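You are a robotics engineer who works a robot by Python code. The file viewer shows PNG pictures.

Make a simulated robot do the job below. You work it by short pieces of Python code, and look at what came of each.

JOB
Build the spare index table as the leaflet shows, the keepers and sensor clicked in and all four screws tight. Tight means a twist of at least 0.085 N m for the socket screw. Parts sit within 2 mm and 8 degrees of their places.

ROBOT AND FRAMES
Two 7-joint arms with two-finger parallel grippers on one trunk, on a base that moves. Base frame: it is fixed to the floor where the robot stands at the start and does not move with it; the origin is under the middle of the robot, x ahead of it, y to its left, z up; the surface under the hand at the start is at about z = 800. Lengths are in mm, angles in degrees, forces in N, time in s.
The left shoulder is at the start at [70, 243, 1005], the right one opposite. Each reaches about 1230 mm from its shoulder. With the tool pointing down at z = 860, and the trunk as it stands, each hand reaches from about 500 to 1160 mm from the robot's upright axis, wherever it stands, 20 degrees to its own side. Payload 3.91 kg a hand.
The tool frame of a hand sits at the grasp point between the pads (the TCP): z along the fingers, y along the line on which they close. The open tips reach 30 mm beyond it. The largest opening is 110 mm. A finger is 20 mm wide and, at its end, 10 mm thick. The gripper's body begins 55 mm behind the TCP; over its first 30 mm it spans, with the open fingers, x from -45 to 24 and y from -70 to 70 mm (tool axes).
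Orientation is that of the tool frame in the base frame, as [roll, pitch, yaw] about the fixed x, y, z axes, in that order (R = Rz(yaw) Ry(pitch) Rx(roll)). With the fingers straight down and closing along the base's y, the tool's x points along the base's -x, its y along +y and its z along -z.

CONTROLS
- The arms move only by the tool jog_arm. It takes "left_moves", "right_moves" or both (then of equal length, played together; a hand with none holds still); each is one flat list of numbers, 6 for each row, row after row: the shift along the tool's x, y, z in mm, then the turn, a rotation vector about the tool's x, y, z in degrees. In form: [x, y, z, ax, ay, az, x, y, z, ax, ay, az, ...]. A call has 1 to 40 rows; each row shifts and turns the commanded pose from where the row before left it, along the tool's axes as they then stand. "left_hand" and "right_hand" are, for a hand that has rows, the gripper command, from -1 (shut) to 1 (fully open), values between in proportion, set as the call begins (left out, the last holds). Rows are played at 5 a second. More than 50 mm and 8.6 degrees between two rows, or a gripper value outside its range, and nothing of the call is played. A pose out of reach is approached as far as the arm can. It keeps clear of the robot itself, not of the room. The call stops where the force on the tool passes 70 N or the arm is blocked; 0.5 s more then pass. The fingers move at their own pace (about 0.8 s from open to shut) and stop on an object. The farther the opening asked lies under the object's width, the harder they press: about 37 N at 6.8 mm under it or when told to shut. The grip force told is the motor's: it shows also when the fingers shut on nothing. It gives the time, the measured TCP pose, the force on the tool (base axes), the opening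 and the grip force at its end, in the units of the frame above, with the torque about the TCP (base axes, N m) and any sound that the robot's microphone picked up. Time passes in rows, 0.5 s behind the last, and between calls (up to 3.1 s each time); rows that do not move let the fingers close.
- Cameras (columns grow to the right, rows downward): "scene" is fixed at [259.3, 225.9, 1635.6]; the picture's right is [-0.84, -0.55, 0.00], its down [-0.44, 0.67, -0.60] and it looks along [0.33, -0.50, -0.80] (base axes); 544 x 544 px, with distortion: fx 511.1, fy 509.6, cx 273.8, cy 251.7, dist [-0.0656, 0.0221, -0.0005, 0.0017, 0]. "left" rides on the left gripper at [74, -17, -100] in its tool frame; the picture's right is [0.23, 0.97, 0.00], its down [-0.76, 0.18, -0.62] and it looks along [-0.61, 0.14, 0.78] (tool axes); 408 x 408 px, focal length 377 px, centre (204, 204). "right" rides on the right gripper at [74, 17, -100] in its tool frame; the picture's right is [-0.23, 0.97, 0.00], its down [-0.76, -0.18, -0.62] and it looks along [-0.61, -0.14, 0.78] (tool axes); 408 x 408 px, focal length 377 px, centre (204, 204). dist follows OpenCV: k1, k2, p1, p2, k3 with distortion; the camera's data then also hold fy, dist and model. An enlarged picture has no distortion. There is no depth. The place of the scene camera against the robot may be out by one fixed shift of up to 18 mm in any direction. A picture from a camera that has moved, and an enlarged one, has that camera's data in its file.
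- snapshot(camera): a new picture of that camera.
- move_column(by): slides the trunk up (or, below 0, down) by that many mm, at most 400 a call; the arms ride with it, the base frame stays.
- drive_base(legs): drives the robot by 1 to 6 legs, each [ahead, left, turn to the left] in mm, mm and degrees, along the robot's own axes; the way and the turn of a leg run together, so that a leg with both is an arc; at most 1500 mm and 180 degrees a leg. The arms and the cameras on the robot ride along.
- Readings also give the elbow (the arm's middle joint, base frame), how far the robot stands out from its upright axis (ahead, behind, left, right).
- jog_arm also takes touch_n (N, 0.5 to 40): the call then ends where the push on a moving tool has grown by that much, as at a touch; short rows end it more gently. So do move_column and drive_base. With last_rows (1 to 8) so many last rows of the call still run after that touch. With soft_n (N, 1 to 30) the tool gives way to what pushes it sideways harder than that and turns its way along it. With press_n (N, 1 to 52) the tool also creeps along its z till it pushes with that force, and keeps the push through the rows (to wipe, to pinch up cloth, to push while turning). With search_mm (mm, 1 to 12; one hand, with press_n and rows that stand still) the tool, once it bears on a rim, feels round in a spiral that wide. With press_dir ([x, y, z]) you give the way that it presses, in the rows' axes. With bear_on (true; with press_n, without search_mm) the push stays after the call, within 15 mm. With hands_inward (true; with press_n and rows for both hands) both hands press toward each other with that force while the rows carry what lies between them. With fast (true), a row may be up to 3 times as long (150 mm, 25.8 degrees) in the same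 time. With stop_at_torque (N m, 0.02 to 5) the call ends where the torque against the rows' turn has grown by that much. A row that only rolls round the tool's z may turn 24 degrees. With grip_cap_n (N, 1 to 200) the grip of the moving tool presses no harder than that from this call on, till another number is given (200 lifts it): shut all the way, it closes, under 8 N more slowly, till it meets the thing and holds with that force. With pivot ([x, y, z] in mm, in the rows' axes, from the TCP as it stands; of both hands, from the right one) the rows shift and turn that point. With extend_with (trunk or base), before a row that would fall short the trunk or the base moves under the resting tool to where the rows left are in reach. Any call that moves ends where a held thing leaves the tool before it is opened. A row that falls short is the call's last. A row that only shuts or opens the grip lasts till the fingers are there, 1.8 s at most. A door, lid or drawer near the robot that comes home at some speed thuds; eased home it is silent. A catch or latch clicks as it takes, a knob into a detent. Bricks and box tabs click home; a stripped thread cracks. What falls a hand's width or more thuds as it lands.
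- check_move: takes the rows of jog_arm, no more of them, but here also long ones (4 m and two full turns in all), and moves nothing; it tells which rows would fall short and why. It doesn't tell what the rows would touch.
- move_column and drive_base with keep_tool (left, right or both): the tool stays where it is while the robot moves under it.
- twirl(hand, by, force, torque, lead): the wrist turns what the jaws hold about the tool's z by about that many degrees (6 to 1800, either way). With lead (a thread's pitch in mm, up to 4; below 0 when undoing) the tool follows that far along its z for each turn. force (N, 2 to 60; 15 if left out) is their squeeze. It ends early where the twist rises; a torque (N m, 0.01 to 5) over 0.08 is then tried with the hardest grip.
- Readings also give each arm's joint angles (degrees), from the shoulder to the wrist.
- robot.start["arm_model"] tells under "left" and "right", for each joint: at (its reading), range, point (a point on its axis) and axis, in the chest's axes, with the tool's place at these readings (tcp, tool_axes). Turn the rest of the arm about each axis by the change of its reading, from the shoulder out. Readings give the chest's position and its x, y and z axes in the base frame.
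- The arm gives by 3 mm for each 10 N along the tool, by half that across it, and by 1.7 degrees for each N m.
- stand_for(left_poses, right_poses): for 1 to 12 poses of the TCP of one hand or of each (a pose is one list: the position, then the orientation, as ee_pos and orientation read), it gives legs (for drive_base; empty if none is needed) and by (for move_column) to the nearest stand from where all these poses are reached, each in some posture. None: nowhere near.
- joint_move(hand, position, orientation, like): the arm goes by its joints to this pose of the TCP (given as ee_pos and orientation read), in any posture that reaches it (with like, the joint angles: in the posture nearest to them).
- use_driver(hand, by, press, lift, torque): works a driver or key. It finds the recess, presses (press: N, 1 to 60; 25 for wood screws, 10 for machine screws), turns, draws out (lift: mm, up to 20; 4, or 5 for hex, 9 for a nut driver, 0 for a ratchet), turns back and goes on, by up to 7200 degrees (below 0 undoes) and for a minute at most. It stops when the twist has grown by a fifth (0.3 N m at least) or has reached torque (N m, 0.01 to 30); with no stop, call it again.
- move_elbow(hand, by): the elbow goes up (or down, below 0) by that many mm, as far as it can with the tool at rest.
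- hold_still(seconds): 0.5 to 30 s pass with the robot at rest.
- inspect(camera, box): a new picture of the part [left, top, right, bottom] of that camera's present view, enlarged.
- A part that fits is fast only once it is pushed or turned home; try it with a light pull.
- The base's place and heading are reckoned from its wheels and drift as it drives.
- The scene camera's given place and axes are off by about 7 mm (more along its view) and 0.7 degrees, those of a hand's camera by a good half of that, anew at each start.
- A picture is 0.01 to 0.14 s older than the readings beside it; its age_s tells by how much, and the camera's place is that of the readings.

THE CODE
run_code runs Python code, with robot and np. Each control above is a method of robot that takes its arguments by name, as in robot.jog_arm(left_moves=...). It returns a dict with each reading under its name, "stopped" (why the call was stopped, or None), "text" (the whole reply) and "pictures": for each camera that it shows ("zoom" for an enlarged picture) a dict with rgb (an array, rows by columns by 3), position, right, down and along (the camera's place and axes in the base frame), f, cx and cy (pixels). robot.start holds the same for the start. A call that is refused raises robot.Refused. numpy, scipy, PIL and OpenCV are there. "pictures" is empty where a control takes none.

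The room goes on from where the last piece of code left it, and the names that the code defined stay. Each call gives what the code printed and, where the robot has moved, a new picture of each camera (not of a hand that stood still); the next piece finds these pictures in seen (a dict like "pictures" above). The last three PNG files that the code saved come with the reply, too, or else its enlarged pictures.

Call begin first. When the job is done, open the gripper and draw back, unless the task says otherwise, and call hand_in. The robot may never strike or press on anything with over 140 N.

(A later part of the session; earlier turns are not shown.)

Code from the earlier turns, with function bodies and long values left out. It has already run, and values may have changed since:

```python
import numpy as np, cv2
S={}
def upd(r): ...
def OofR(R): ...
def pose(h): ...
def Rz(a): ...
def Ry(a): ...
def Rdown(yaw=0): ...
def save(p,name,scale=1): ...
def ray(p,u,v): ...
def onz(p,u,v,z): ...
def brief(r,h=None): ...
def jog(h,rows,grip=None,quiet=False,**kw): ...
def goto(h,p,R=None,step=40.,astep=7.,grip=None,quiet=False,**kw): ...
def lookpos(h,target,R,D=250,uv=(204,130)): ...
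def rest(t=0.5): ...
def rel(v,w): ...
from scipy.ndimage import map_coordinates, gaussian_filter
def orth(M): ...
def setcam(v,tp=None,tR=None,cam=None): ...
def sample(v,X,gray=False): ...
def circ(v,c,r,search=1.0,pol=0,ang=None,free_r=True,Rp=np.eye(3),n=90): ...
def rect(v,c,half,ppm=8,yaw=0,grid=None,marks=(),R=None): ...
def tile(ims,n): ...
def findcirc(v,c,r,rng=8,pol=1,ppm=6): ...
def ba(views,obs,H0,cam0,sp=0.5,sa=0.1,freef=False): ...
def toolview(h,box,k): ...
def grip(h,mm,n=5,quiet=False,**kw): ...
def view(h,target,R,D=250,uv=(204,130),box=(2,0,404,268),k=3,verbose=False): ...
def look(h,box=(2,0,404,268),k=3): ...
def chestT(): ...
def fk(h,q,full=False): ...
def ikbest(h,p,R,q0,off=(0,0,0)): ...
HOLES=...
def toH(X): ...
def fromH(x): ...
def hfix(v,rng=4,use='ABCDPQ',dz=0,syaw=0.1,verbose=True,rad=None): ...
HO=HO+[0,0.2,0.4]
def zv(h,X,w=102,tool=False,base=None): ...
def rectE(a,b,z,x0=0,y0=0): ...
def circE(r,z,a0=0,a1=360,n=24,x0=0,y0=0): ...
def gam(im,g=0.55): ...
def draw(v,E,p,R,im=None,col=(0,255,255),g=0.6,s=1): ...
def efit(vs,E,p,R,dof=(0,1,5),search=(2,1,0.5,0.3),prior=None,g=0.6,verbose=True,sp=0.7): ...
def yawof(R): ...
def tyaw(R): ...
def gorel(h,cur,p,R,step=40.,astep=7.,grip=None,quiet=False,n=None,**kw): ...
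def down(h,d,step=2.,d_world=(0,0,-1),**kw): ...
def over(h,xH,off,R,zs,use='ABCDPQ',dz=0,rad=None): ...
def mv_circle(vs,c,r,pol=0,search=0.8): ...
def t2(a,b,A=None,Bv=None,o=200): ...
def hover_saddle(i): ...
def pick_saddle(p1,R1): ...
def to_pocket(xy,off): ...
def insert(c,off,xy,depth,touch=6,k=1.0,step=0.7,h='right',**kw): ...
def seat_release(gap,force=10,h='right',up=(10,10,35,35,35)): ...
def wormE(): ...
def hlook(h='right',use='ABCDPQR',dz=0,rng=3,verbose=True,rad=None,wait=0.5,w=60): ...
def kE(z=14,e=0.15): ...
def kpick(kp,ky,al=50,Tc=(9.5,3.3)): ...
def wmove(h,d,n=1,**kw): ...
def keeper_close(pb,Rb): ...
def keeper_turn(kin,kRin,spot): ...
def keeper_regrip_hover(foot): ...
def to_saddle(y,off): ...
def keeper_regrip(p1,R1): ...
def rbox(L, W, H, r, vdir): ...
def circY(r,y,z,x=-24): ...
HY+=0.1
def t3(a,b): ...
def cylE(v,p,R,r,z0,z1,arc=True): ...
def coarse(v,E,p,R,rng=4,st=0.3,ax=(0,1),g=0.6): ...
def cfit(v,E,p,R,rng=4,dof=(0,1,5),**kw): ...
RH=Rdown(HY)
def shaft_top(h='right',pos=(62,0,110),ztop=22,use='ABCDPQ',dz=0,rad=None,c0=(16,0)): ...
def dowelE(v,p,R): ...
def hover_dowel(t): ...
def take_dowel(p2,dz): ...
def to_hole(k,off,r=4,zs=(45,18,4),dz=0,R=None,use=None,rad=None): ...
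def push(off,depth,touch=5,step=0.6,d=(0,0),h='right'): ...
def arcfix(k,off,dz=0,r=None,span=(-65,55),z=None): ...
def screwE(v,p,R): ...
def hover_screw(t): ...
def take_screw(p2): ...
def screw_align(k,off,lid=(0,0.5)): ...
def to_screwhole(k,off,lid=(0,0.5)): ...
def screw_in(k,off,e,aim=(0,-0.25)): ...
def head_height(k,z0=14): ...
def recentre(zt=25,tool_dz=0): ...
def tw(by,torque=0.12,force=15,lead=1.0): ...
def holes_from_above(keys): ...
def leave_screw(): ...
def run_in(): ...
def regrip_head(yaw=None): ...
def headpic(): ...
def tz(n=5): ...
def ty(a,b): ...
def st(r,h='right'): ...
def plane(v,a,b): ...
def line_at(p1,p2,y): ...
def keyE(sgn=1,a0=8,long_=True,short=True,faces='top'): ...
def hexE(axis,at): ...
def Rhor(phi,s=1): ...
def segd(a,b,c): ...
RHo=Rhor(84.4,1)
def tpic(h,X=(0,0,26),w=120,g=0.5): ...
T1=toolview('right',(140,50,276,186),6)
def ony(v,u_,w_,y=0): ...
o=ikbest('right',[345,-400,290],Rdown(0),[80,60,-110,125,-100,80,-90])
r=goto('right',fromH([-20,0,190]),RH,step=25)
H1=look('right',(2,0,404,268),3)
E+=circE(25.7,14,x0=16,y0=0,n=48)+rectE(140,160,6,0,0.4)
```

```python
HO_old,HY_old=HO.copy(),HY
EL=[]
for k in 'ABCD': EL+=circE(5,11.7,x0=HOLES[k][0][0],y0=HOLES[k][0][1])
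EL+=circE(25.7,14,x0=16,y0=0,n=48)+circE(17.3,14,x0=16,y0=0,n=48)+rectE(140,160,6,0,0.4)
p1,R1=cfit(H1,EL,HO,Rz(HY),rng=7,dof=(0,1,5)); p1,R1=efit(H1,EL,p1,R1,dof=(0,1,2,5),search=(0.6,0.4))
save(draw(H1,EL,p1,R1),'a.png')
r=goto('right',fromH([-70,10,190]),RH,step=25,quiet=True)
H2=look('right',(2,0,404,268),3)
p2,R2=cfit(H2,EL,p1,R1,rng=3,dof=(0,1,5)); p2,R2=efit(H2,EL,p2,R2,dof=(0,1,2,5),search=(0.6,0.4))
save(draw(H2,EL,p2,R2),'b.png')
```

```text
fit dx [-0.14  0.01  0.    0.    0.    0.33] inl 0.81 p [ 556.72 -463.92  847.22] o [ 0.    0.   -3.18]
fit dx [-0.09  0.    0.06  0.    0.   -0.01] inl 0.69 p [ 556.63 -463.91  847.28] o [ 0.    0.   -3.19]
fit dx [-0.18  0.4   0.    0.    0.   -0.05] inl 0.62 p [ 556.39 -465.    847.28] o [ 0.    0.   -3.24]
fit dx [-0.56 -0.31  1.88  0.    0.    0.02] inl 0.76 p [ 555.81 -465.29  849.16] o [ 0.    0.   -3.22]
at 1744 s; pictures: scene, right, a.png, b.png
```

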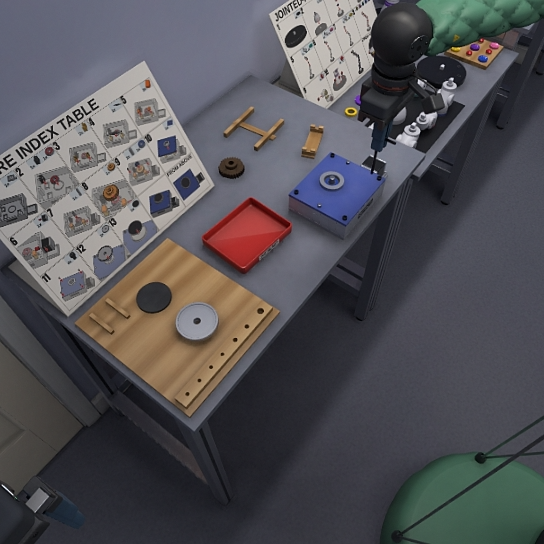

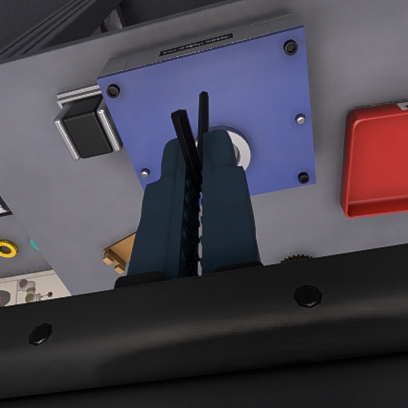

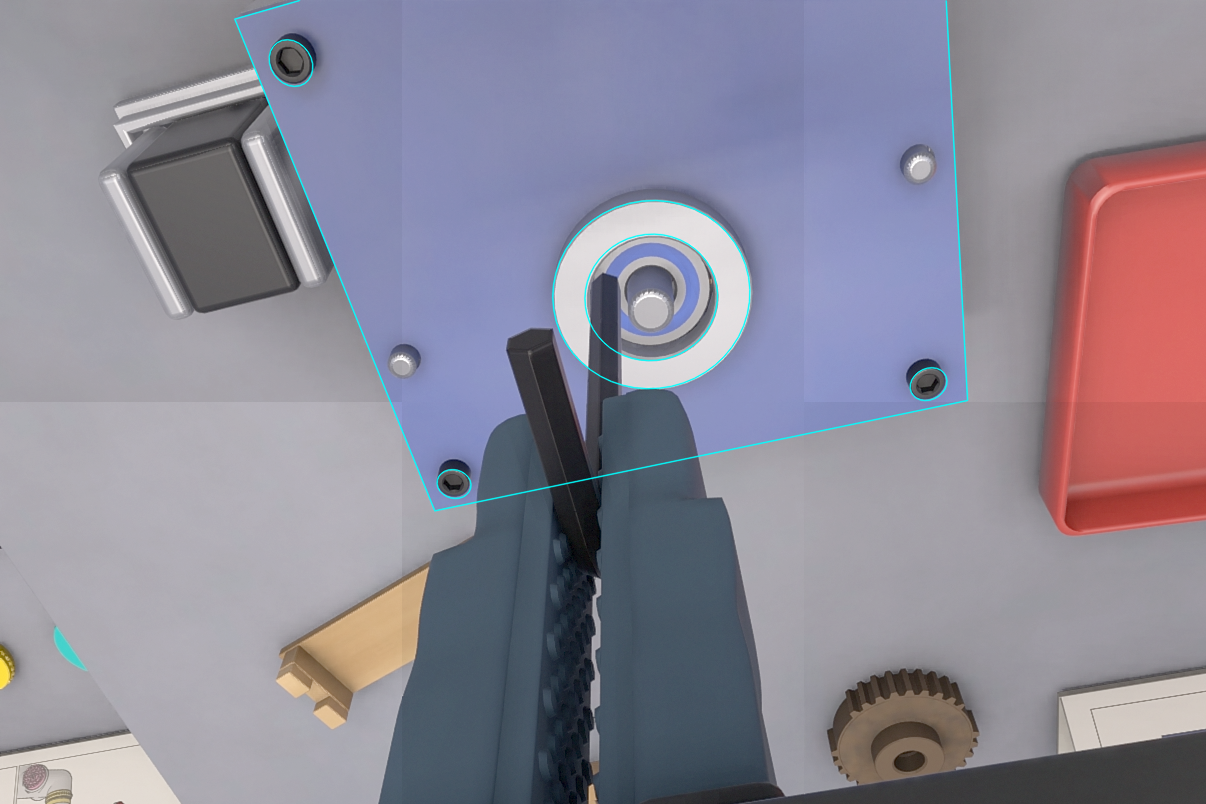

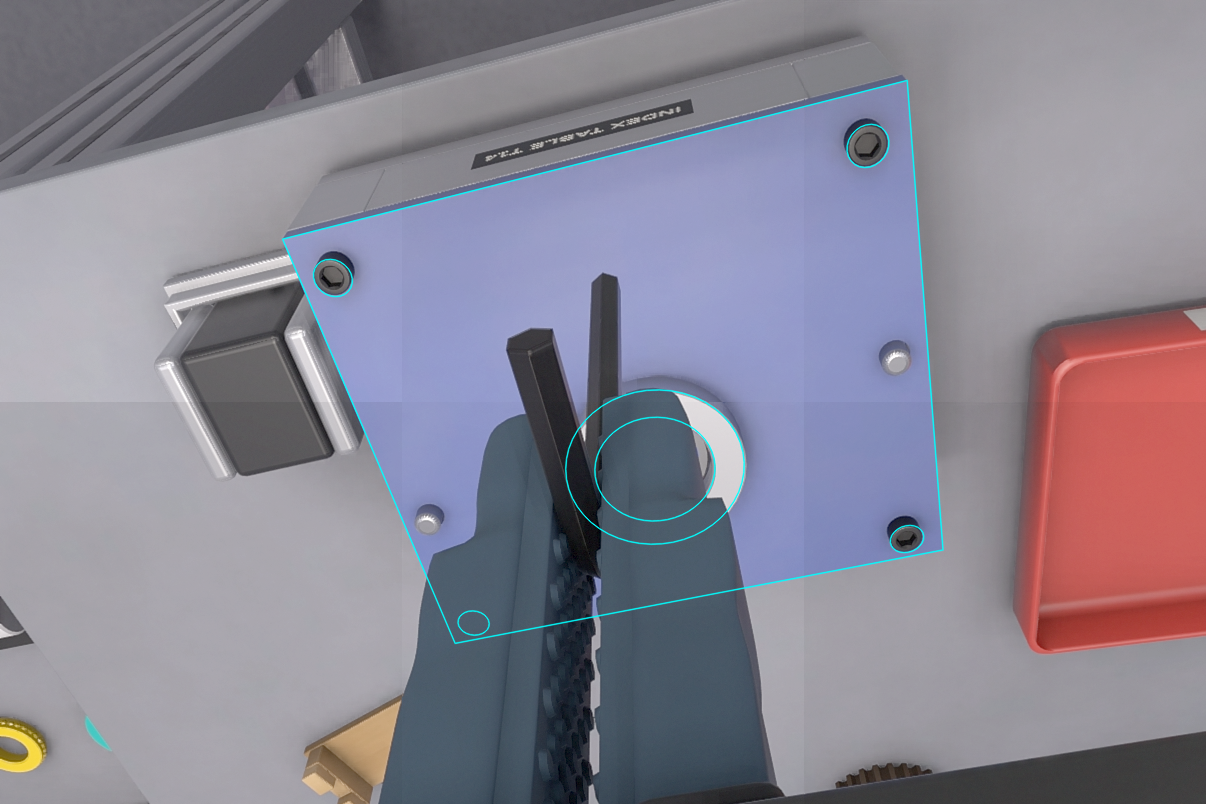

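```python
HO=np.array([556.3,-464.6,847.7]); HY=-3.2; RH=Rdown(HY)
r=goto('right',fromH([-45,40,118]),RH,step=15,touch_n=3,quiet=True); st(r)
r=down('right',20,0.8,touch_n=2); rest(0.8); print(toH(pose('right')[0]),S['right_mean force'])
H3=look('right',(2,0,404,268),3)
p3,R3=cfit(H3,EL,HO,Rz(HY),rng=3,dof=(0,1,5)); p3,R3=efit(H3,EL,p3,R3,dof=(0,1,2,5),search=(0.6,0.4))
save(draw(H3,EL,p3,R3),'a.png')
T2=zv('right',[-4,0,90],40,tool=True); save(gam(T2['rgb'],0.55),'b.png',2)
```

```text
None {} p [514.6, -422.7, 964.3] el [252.0, -855.0, 1191.9] J [92.3, 57.9, -95.4, 121.6, -91.2, 85.9, -113.2] F [0.1, -0.2, -0.7] gap 4.3
right: p=[ 514.8 -422.   953.2] o=[179.9   0.2 176.9] F=[-0.3 -0.1  0.4] T=[-0.04  0.02  0.  ] gap=4.3 g=36.9 t= 1752.3 STOP: stopped in row 17 (right hand): the force on the tool changed by as much as was asked; the commanded pose now lies on the row's line, as far along as the tool got {"right joints allow a turn about the tool's z of": [280.0, -50.0], 'stopped in row 17 (right hand)': "the force on the tool changed by as much as was asked; the commanded pose now lies on the row's line, as far along as the tool got"}
[-43.91  40.21 105.5 ] [0.04, -0.37, 0.5]
fit dx [-0.12  0.35  0.    0.    0.    0.08] inl 0.62 p [ 557.03 -465.49  847.7 ] o [ 0.    0.   -3.12]
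fit dx [-0.37 -0.12  1.45  0.    0.    0.  ] inl 0.79 p [ 556.65 -465.6   849.15] o [ 0.    0.   -3.12]
at 1754 s; pictures: scene, right, a.png, b.png
```

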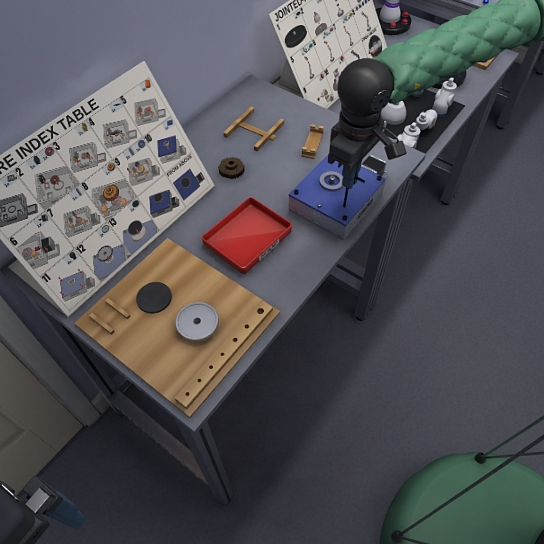

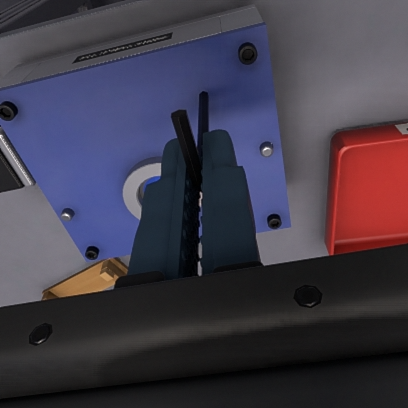

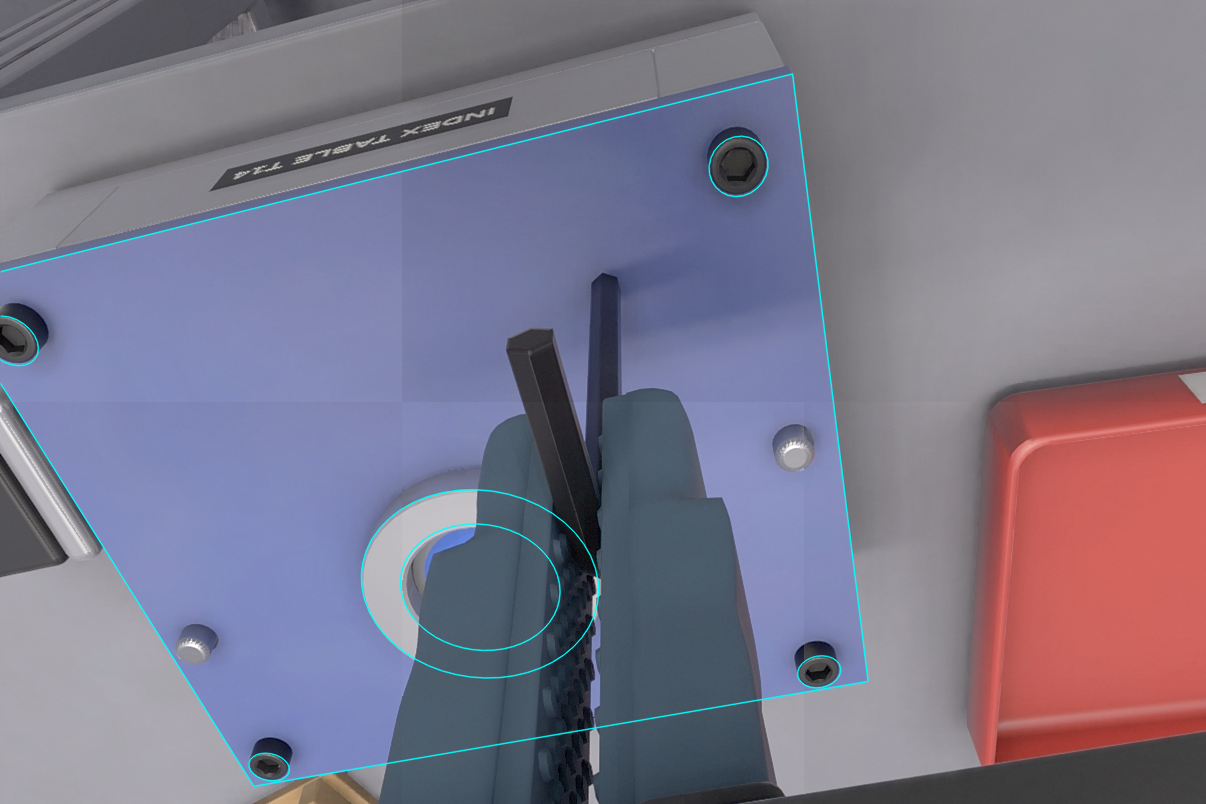

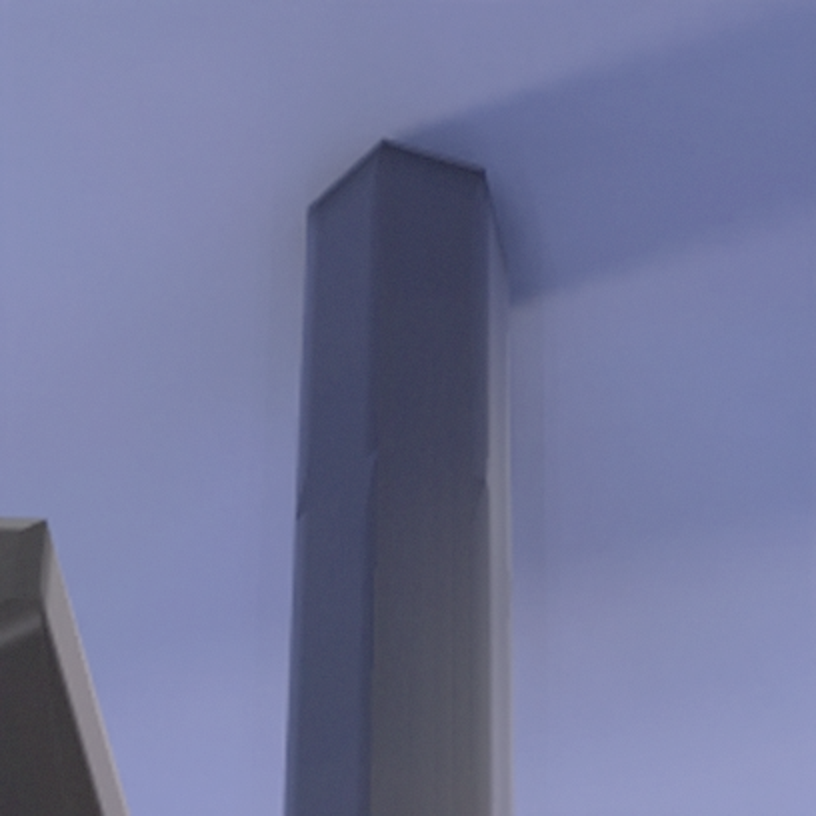

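```python
HO=np.array([556.5,-465.2,848.9]); HY=-3.15; RH=Rdown(HY)
P=[onz(T2,a/2,b/2,98.05) for a,b in ((384,141),(308,209),(486,170))]; print(np.array(P))
c=(P[0]-[2.887,0,0]+P[1]-[1.443,-2.5,0]+P[2]-[1.443,2.5,0])/3; print(c)
KT=c.copy()
r=wmove('right',[0,0,25],4,quiet=True)
def hover(k,h,R,d=(0,0)):
    return goto('right',fromH([HOLES[k][0][0]+d[0],HOLES[k][0][1]+d[1],12+h])-R@KT,R,step=15,astep=5,quiet=True)
r=hover('B',20,RH); st(r); rest(0.6)
X=fromH([-59,69,12]); v=zv('right',X,40); save(gam(v['rgb'],0.45),'a.png',2)
save(gam(rect(v,X,8,40,yaw=HY,grid=None),0.45),'b.png')
```

```text
[[ 0.28  0.18 98.05]
 [-1.11 -2.29 98.05]
 [-1.15  2.71 98.05]]
[-2.58  0.2  98.05]
None {} p [499.3, -393.7, 977.7] el [266.7, -843.9, 1192.4] J [92.3, 55.7, -93.9, 123.5, -90.0, 87.4, -109.2] F [-0.1, -0.1, -1.3] gap 4.3
at 1756 s; pictures: scene, right, a.png, b.png
```

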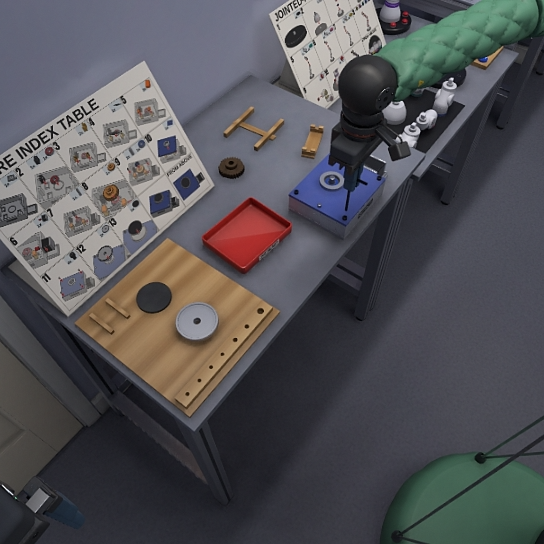

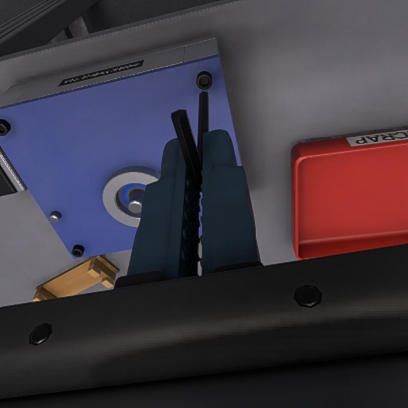

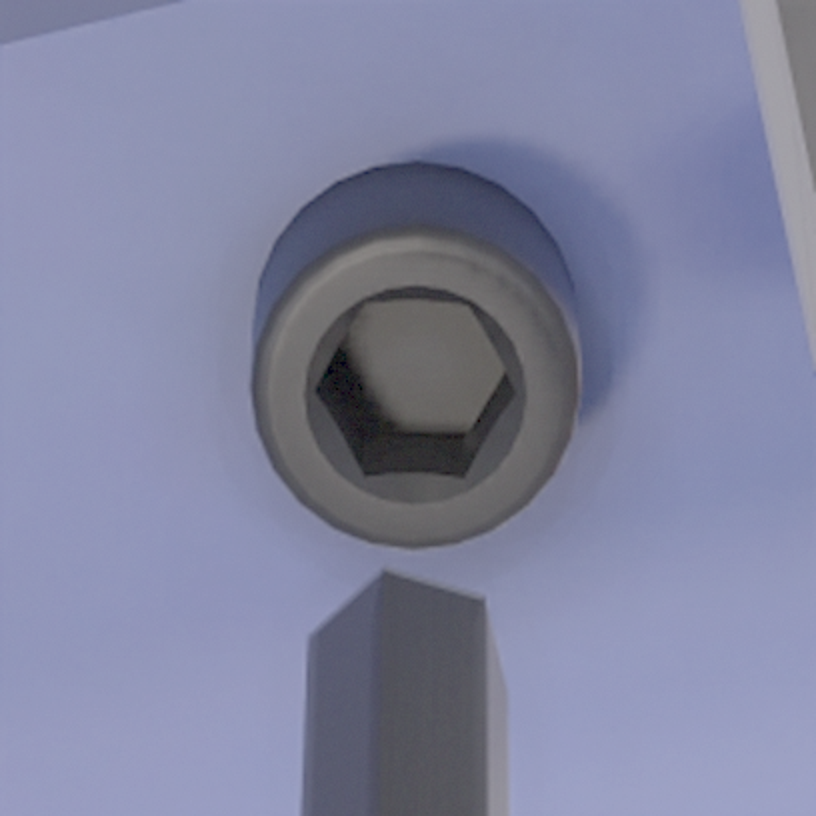

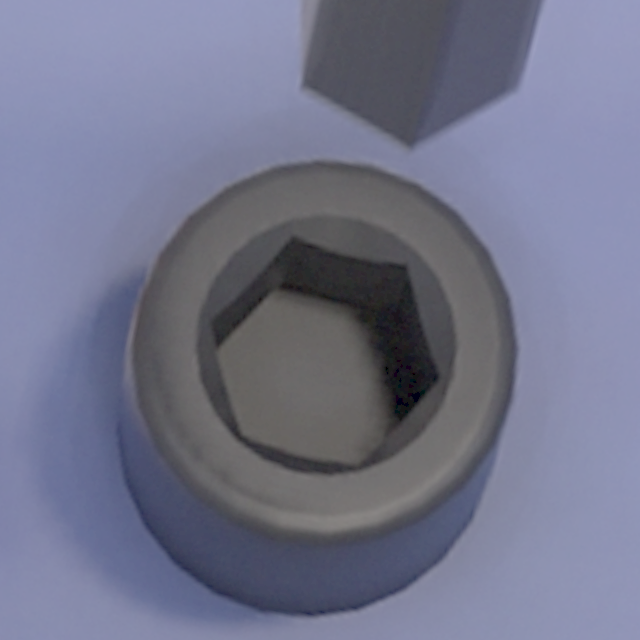

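```python
def hexsock(k,show=None):
    """centre (base frame, by the present view) and corner angle (housing frame) of a socket"""
    X=fromH([HOLES[k][0][0],HOLES[k][0][1],12]); v=zv('right',X,40)
    p,R=cfit(v,circE(3.27,0,n=24),X,Rz(HY),rng=2.4,dof=(0,1),verbose=False,g=0.45)
    im=gaussian_filter(rect(v,p,4,40,yaw=HY).astype(np.float32).mean(-1)**0.45,1.5); gy,gx=np.gradient(im)
    yy,xx=np.mgrid[:320,:320]; m=np.hypot(xx-159.5,yy-159.5)<2.95*40
    ang=np.arctan2(-gx,-gy)[m]; w=np.hypot(gx,gy)[m]**2; z=(w*np.exp(6j*ang)).sum()/w.sum()
    a=(np.degrees(np.angle(z))/6+30)%60; a=a-60 if a>30 else a
    if show is not None:
        H=[([2.95*np.cos(t),2.95*np.sin(t),-0.3],[2.95*np.cos(t+np.pi/3),2.95*np.sin(t+np.pi/3),-0.3]) for t in np.radians(a+60*np.arange(6))]
        show.append(draw(v,H+circE(3.27,0),p,R,g=0.45))
    return p,a,abs(z)
def lfix(verbose=True):
    v=look('right',(2,0,404,268),3)
    p,R=cfit(v,EL,HO,Rz(HY),rng=2.5,dof=(0,1,5),verbose=False); p,R=efit(v,EL,p,R,dof=(0,1,2,5),search=(0.6,0.4,0.3),verbose=False)
    M=Rz(HY)@R.T; tp=HO+M@(v['tp']-p); tR=M@v['tR']
    if verbose: print('tip',toH(tp+tR@KT),'yaw',round(tyaw(tR)-HY,1),'tilt',tR[:2,2]*57.3,'corr',tp-v['tp'])
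    return tp,tR
sh=[]; c=lfix(); p,a,qq=hexsock('B',sh); print('socket',toH(p+c[0]-pose('right')[0]),a,qq)
RB=Rdown(HY+a)
r=hover('B',3,RB); st(r); c=lfix()
sh.append(tpic('right',KT,40,0.45)); save(tile(sh,2),'a.png',1.4)
```

```text
tip [-58.71  67.82  31.35] yaw 0.1 tilt [-0.29  0.12] corr [ 0.22 -0.81  0.61]
socket [-59.33  68.22  12.61] 16.12947 0.64111364
None {} p [498.4, -394.9, 962.0] el [269.3, -843.0, 1188.2] J [90.8, 55.8, -94.7, 123.7, -92.5, 86.2, -124.9] F [0.0, -0.2, -0.3] gap 4.3
tip [-58.86  67.97  16.12] yaw 15.9 tilt [ 0.02 -0.1 ] corr [ 0.25 -0.1   1.57]
at 1759 s; pictures: scene, right, a.png
```

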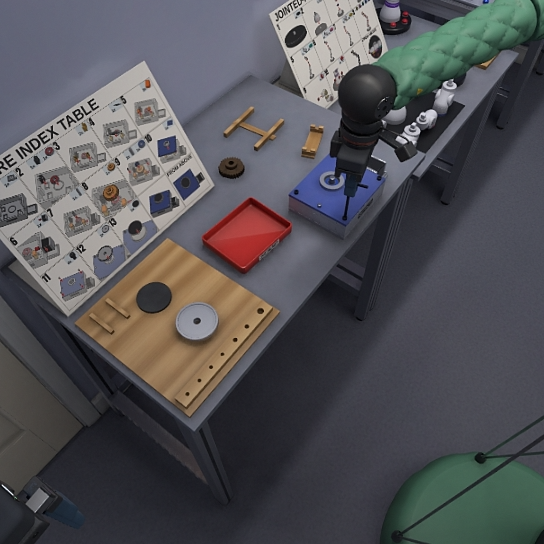

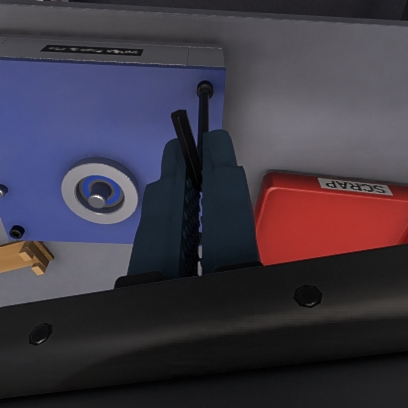

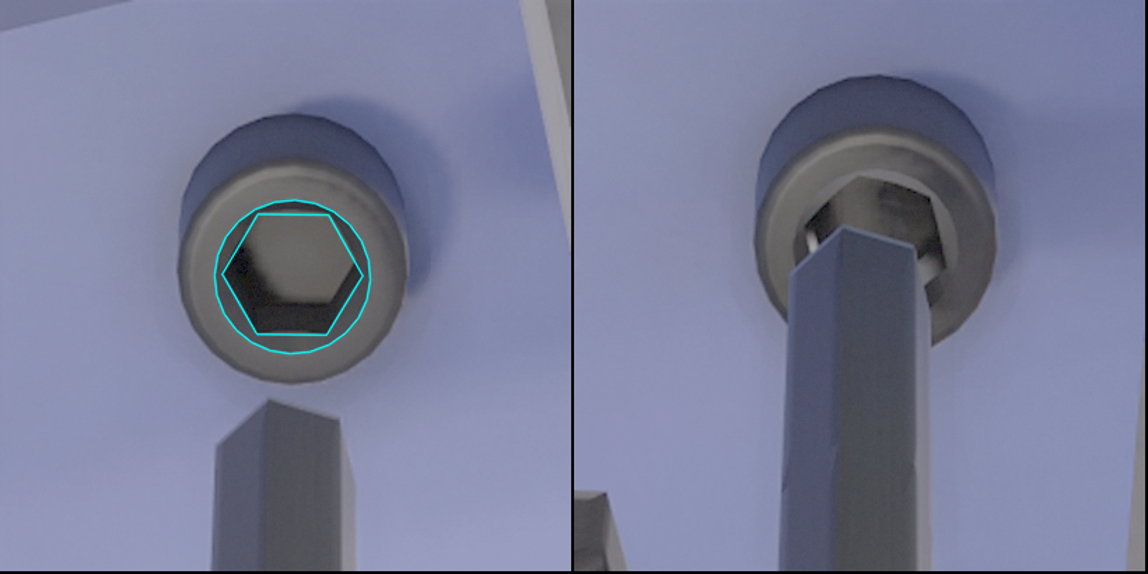

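```python
def sockoff(k,c,show=None):
    X=fromH([HOLES[k][0][0],HOLES[k][0][1],12]); v=zv('right',X,40,base=c)
    yw=tyaw(c[1]); E=circE(3.27,0,85,275,n=20)+circE(4.95,-6,110,250,n=14)
    p,R=cfit(v,E,X,Rz(yw),rng=1.8,dof=(0,1),verbose=False,g=0.45)
    if show is not None: show.append(draw(v,E,p,R,g=0.45))
    return p
def keyin(k,c,p,depth=4.5,touch=3,R=None):
    tip=c[0]+c[1]@KT; e=p-tip; R=c[1] if R is None else R
    rows=[list(c[1].T@np.array([e[0],e[1],0]))+[0,0,0],[0]*6]
    D=tip[2]-p[2]+depth; n=int(np.ceil(D/0.6)); rows+=[list(c[1].T@np.array([0,0,-D/n]))+[0,0,0]]*n
    r=jog('right',rows,quiet=True,touch_n=touch); rest(0.8); print('err',e,'stop',(r['stopped'] or '')[:20],'F',S['right_mean force'],'T',S['right_ft_torque'])
sh=[]; p=sockoff('B',c,sh); print(toH(p))
keyin('B',c,p); c=lfix(); sh.append(tpic('right',KT,40,0.45)); save(tile(sh,2),'a.png',1.4)
```

```text
[-58.98  68.56  12.  ]
err [-0.08  0.6  -4.12] stop  F [0.81, 0.22, 1.25] T [0.03, -0.07, -0.01]
tip [-59.17  68.95   8.39] yaw 15.9 tilt [ 0.14 -0.17] corr [-0.21  0.63  1.54]
at 1764 s; pictures: scene, right, a.png
```

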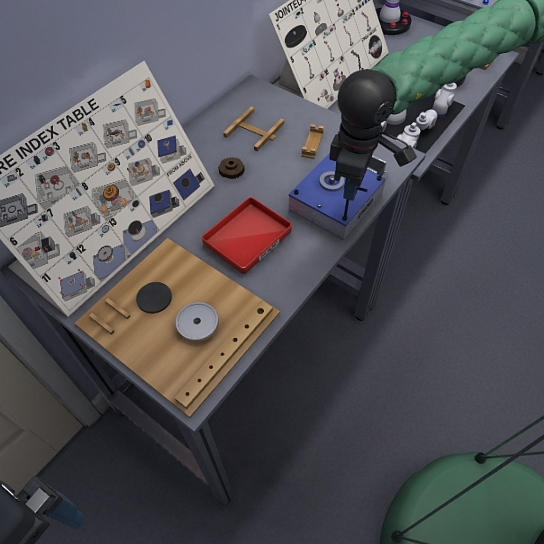

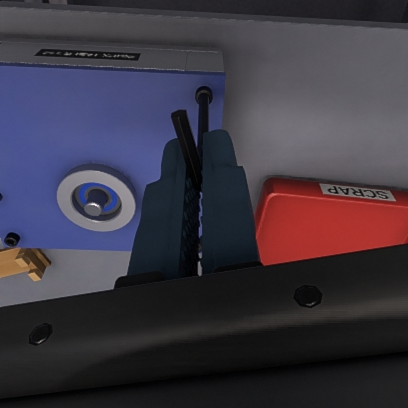

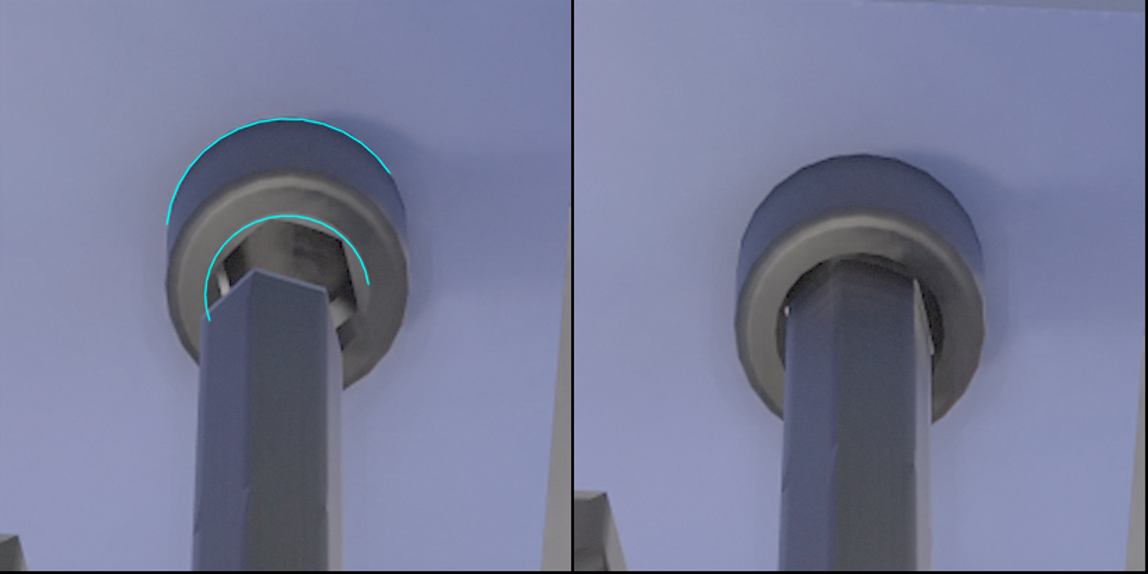

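```python
def tq(n=8):
    T=[];F=[]
    for i in range(n):
        r=rest(0.5); T.append(r['right_ft_torque']); F.append(r['right_mean force'])
    T=np.array(T); F=np.mean(F,0); rr=pose('right')[1]@KT/1000
    return float(T[:,2].mean()-np.cross(rr,F)[2]),F
print(tq(10))
tot=0
for i in range(8):
    r=jog('right',[[0,0,0,0,0,1.5]]*2,quiet=True,pivot=list(KT),stop_at_torque=0.12); tot+=3
    t_,F=tq(6); print(tot,round(tyaw(pose('right')[1])-HY,1),round(t_,3),F,r['stopped'],r.get('heard'),S['right_finger_gap'])
    if t_>0.09: break
save(tpic('right',KT,40,0.45),'a.png',1.4)
```

```text
(-0.00780139329196989, array([0.7 , 0.05, 1.39]))
3 13.0 -0.003 [-0.05 -0.66  0.44] None None 4.3
6 10.2 -0.001 [-0.06 -0.23  0.27] None None 4.3
9 6.8 0.021 [-0.17 -0.4   0.49] None None 4.3
12 3.8 0.048 [-0.15 -0.37  0.47] None None 4.3
15 0.8 0.049 [ 0.48 -0.29  0.34] None None 4.3
18 -1.9 0.033 [-0.22 -0.4   0.54] None None 4.3
21 -5.2 0.044 [1.06 0.42 0.41] None None 4.3
24 -8.0 0.043 [-0.22 -0.54  0.44] None None 4.3
at 1800 s; pictures: scene, right, a.png
```

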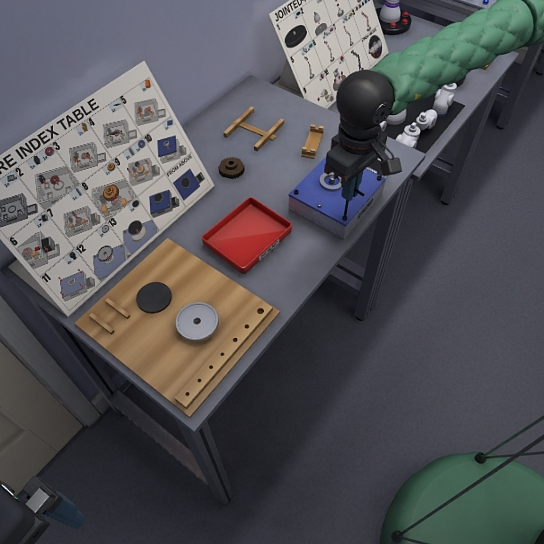

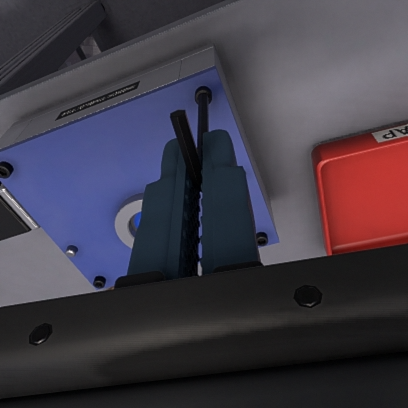

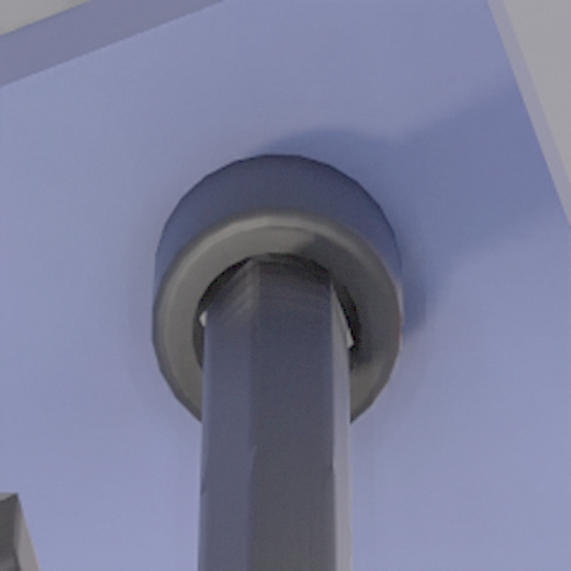

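```python
def turn(deg,per=2.0,stop=0.1,n=6):
    m=int(np.ceil(abs(deg)/per)); r=jog('right',[[0,0,deg/360/m,0,0,deg/m]]*m,quiet=True,pivot=list(KT),stop_at_torque=stop)
    t_,F=tq(n); print(round(tyaw(pose('right')[1])-HY,1),'T',round(t_,3),F,(r['stopped'] or '')[:70],r.get('heard') or '',S['right_finger_gap'])
    return t_,r
for i in range(10):
    t_,r=turn(10)
    if t_>0.10 or r['stopped']: break
save(tpic('right',KT,40,0.45),'a.png',1.4)
```

```text
-9.9 T 0.011 [ 0.25 -0.27  0.59] stopped in row 3 (right hand): the torque grew by the amount asked; th  4.3
at 1804 s; pictures: scene, a.png
```

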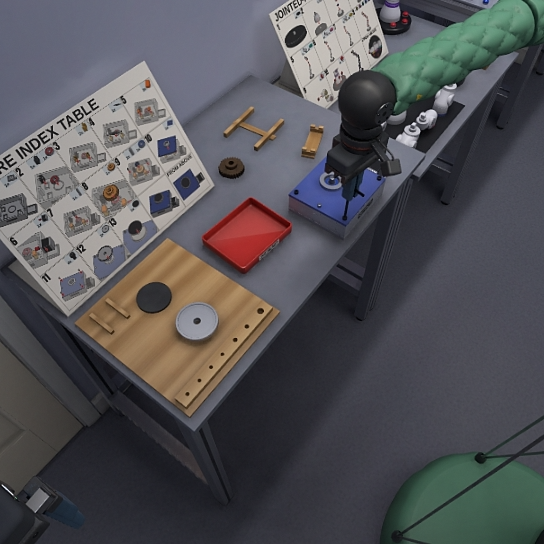

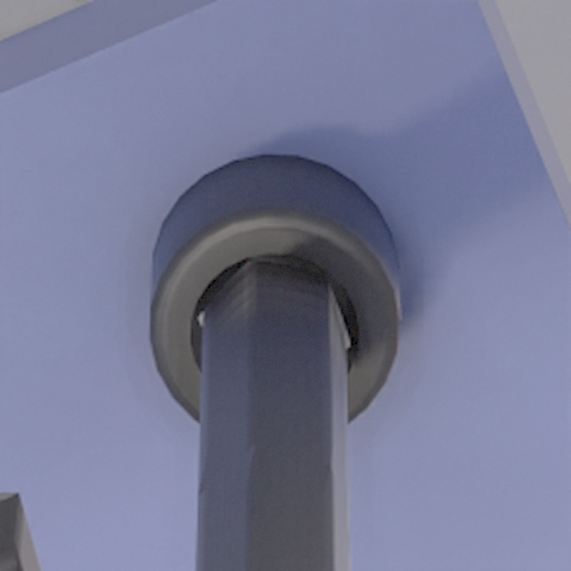

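```python
import re
def probe(thr,deg=6,per=0.5,back=1.0):
    if back: jog('right',[[0,0,0,0,0,-back]],quiet=True,pivot=list(KT))
    y0=tyaw(pose('right')[1]); t0=S['right_ft_torque'][2]
    m=int(np.ceil(deg/per)); r=jog('right',[[0,0,deg/360/m,0,0,deg/m]]*m,quiet=True,pivot=list(KT),stop_at_torque=thr)
    y1=tyaw(pose('right')[1])
    print('thr',thr,'from',round(y0-HY,1),'to',round(y1-HY,1),'T0',t0,'Tend',r['right_ft_torque'][2],'F',r['right_contact_force'],(r['stopped'] or 'ran through')[:20],r.get('heard') or '')
    return r
r=probe(0.08); print(r['text'])
r=probe(0.10)
r=probe(0.12)
```

```text
thr 0.08 from -8.8 to -11.4 T0 0.0 Tend 0.02 F [-0.3, -0.7, 1.3] stopped in row 7 (ri 
time_s: 1805.8
left_ee_pos: [429.9, 330.0, 1200.5]
left_orientation: [179.9, -0.1, -179.8]
left_contact_force: [0.0, -0.3, 0.4]
left_ft_torque: [-0.02, 0.02, -0.01]
left_finger_gap: 110.3
left_grasp_force: 0.0
left_joint angles: [123.5, 82.3, -101.3, 119.6, -75.3, 106.4, -140.9]
left_elbow: [27.6, 601.3, 1243.7]
right_ee_pos: [498.2, -391.6, 953.4]
right_orientation: [179.9, 0.4, 165.4]
right_contact_force: [-0.3, -0.7, 1.3]
right_ft_torque: [-0.05, 0.06, 0.02]
right_finger_gap: 4.3
right_grasp_force: 36.8
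right_joint angles: [88.6, 55.7, -93.4, 123.7, -93.9, 86.3, -97.2]
right_elbow: [268.9, -842.8, 1183.5]
right joints allow a turn about the tool's z of: [270.0, -70.0]
trunk travel left (down, up): [-635.0, 305.0]
robot x, y, heading: [-135.8, -175.0, -0.1]
stands out: [688.0, 270.0, 860.0, 747.0]
chest position: [-127.2, -172.7, 1189.3]
chest axes: [[1.0, 0.0001, -0.0072], [-0.0001, 1.0, -0.0014], [0.0072, 0.0014, 1.0]]
stopped in row 7 (right hand): the torque grew by the amount asked; the commanded pose is now the measured one
thr 0.1 from -10.5 to -11.9 T0 0.05 Tend 0.07 F [0.0, -0.3, 0.8] stopped in row 5 (ri 
thr 0.12 from -10.9 to -12.5 T0 0.01 Tend 0.07 F [-0.2, -0.1, 0.2] stopped in row 5 (ri
at 1810 s; pictures: scene
```

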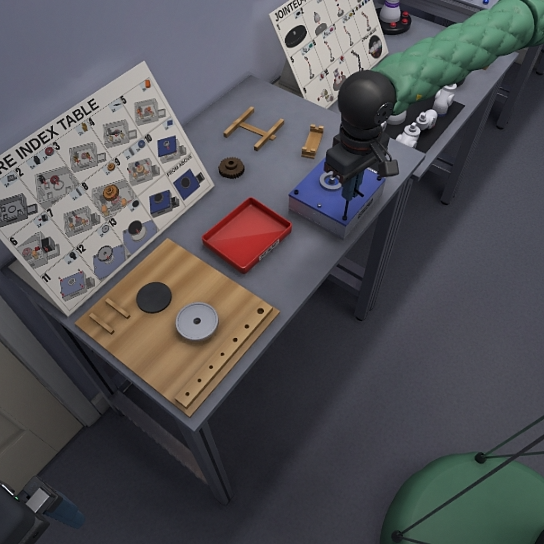

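```python
def series(n=8):
    T=[rest(0.5)['right_ft_torque'][2] for i in range(n)]; return np.array(T)
for i in range(4):
    r=jog('right',[[0,0,0,0,0,0.5]]*2,quiet=True,pivot=list(KT),stop_at_torque=0.2); T=series()
    print(round(tyaw(pose('right')[1])-HY,1),r['right_ft_torque'][2],T,round(T.mean(),3),(r['stopped'] or '')[:20],r.get('heard') or '',S['right_finger_gap'])
    if T.mean()>0.12 or r['stopped']: break
save(tile([tpic('right',KT,40,0.45),tpic('right',(10,0,20),120,0.45)],2),'a.png',1.4)
```

```text
-13.5 0.15 [0.1  0.02 0.03 0.01 0.06 0.04 0.04 0.05] 0.044   4.3
-14.4 0.07 [ 0.05  0.05  0.04  0.01  0.02 -0.01  0.01  0.  ] 0.021   4.3
-15.4 0.08 [0.07 0.04 0.1  0.06 0.05 0.04 0.06 0.05] 0.059   4.3
-16.7 0.1 [ 0.06  0.09  0.06  0.04  0.09  0.03  0.04 -0.02] 0.049   4.3
at 1829 s; pictures: scene, right, a.png
```

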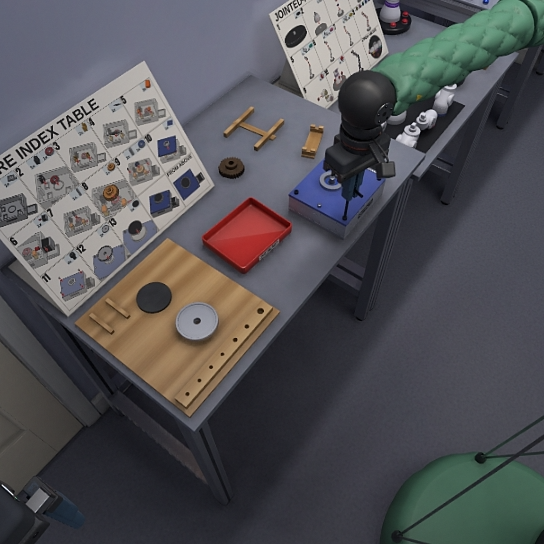

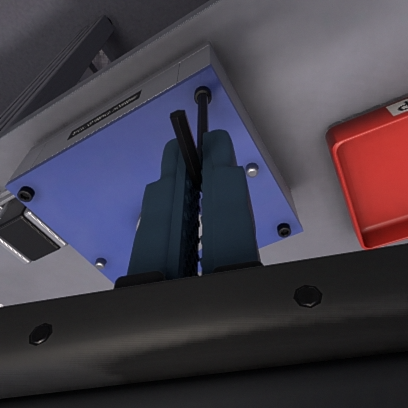

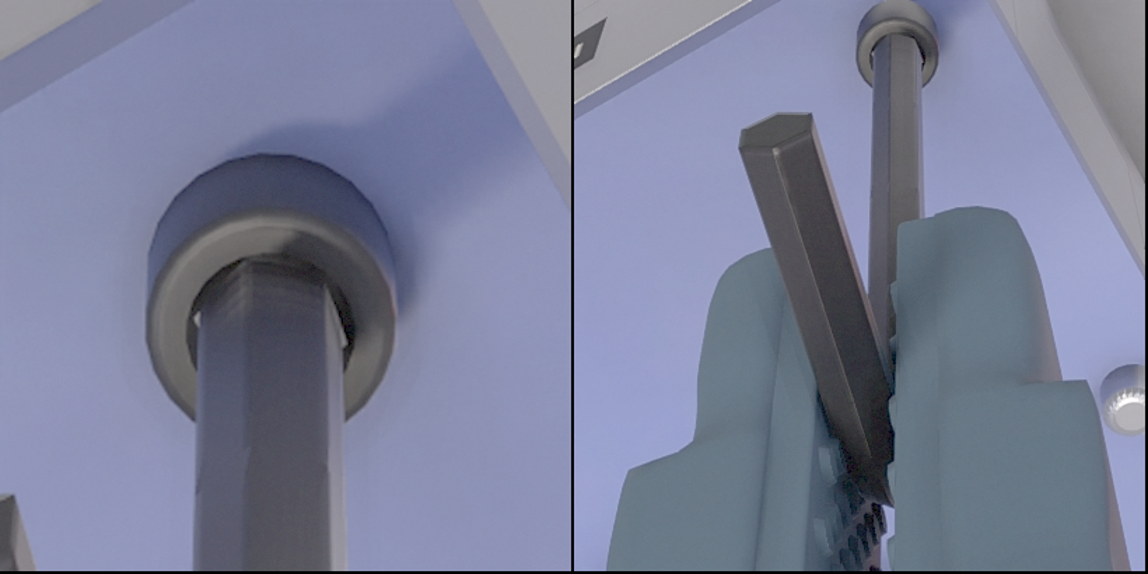

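```python
r=probe(0.16,deg=6,per=1.0)
r=probe(0.16,deg=6,per=1.0)
```

```text
thr 0.16 from -15.7 to -19.4 T0 0.02 Tend 0.1 F [0.2, -0.7, -0.4] stopped in row 5 (ri 
thr 0.16 from -18.3 to -20.8 T0 0.0 Tend 0.08 F [0.0, -1.6, 0.3] stopped in row 4 (ri
at 1832 s; pictures: scene, right
```

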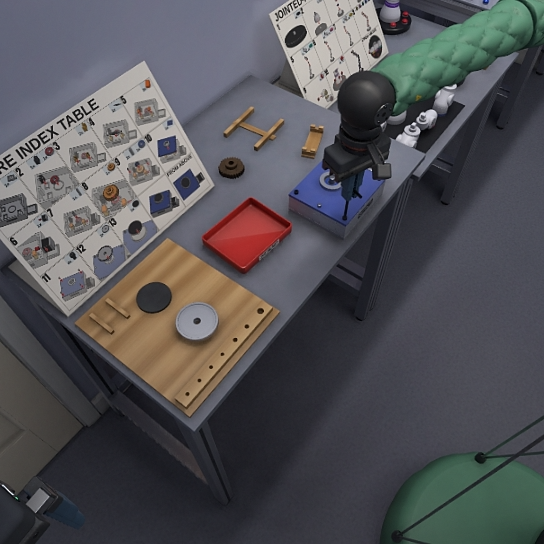

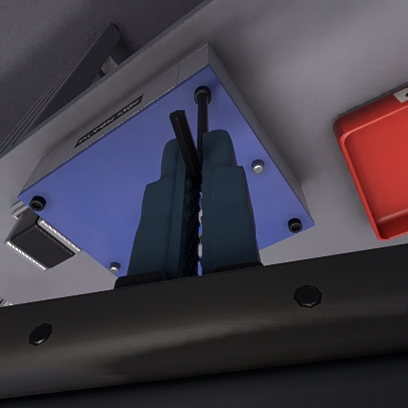

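```python
def keyout():
    jog('right',[[0,0,0,0,0,-1.5]]*2+[[0]*6],quiet=True,pivot=list(KT))
    r=jog('right',[[0,0,-1,0,0,0]]*7,quiet=True,touch_n=6)
    if r['stopped']: print('OUT STOP',r['stopped'],r['right_contact_force']); return r
    return jog('right',[[0,0,-6,0,0,0]]*3,quiet=True)
r=keyout(); sh=[]; c=lfix(); p,a,qq=hexsock('B',sh); print('socket',toH(p),a,qq)
for thr in (0.06,0.04,0.02): probe(thr,deg=6,per=1.0,back=3)
sh.append(tpic('right',KT,40,0.45)); save(tile(sh,2),'a.png',1.4)
```

```text
tip [-57.49  68.97  32.32] yaw -18.3 tilt [ 0.65 -0.26] corr [ 2.1  -0.47  0.63]
socket [-60.04  68.58  12.  ] -13.657486 0.6279301
thr 0.06 from -15.2 to -21.0 T0 -0.02 Tend -0.02 F [-0.5, 0.0, -0.2] ran through 
thr 0.04 from -18.0 to -24.0 T0 0.03 Tend 0.01 F [0.3, -0.6, -0.3] ran through 
thr 0.02 from -21.0 to -27.0 T0 -0.02 Tend 0.03 F [0.8, 0.8, -0.4] ran through
at 1843 s; pictures: scene, right, a.png
```

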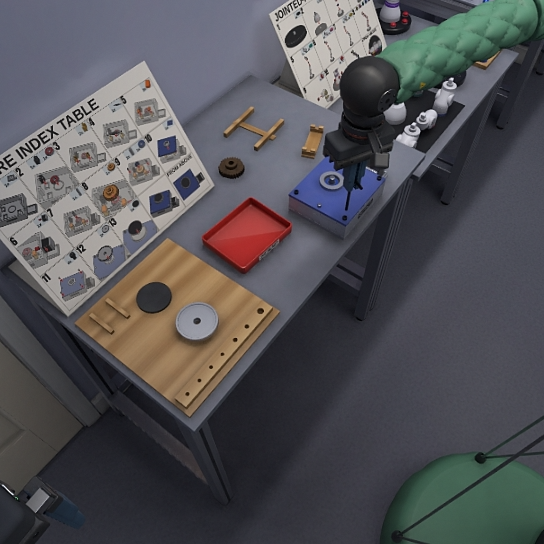

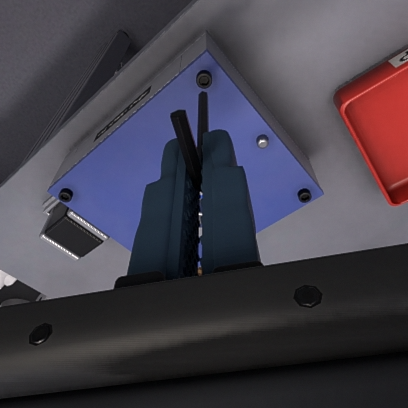

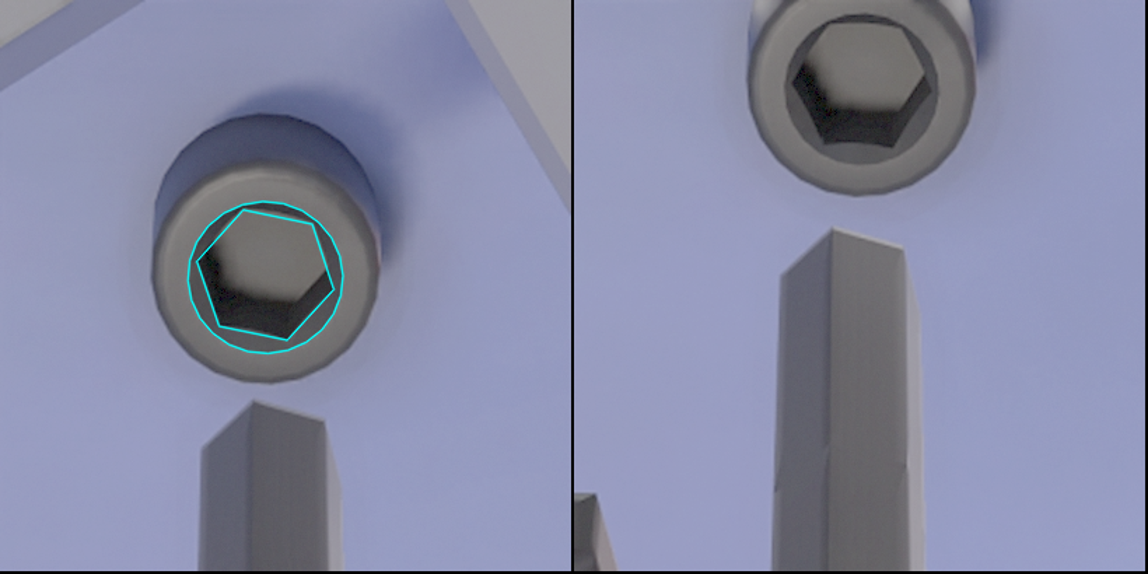

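```python
def setkey(k):
    sh=[]
    r=wmove('right',[0,0,10],2,quiet=True)
    r=hover(k,30,RH); assert not r['stopped']
    r=hover(k,20,RH); rest(0.6); p,a,qq=hexsock(k,sh); print(k,'socket',toH(p),a,qq,'elbow',S['right_elbow'])
    R=Rdown(HY+a)
    r=hover(k,3,R); assert not r['stopped']
    c=lfix(); p=sockoff(k,c,sh); print(toH(p))
    keyin(k,c,p); c=lfix(); sh.append(tpic('right',KT,40,0.45)); save(tile(sh,3),'a.png')
    return a,toH(c[0]+c[1]@KT)[2]
aD,z=setkey('D')
```

```text
D socket [ 59.52 -68.92  12.  ] 21.619213 0.57189476 elbow [225.6, -872.4, 1182.0]
tip [ 59.06 -69.17  16.28] yaw 21.6 tilt [-0.32 -0.  ] corr [ 0.42 -0.02 -0.26]
[ 58.96 -69.25  12.  ]
err [-0.1  -0.08 -4.28] stop stopped in row 17 (r F [-0.1, 0.02, 1.52] T [0.01, -0.02, 0.03]
tip [ 59.2  -68.96   7.05] yaw 21.7 tilt [-0.22  0.03] corr [ 0.11 -1.67  0.3 ]
at 1855 s; pictures: scene, right, a.png
```

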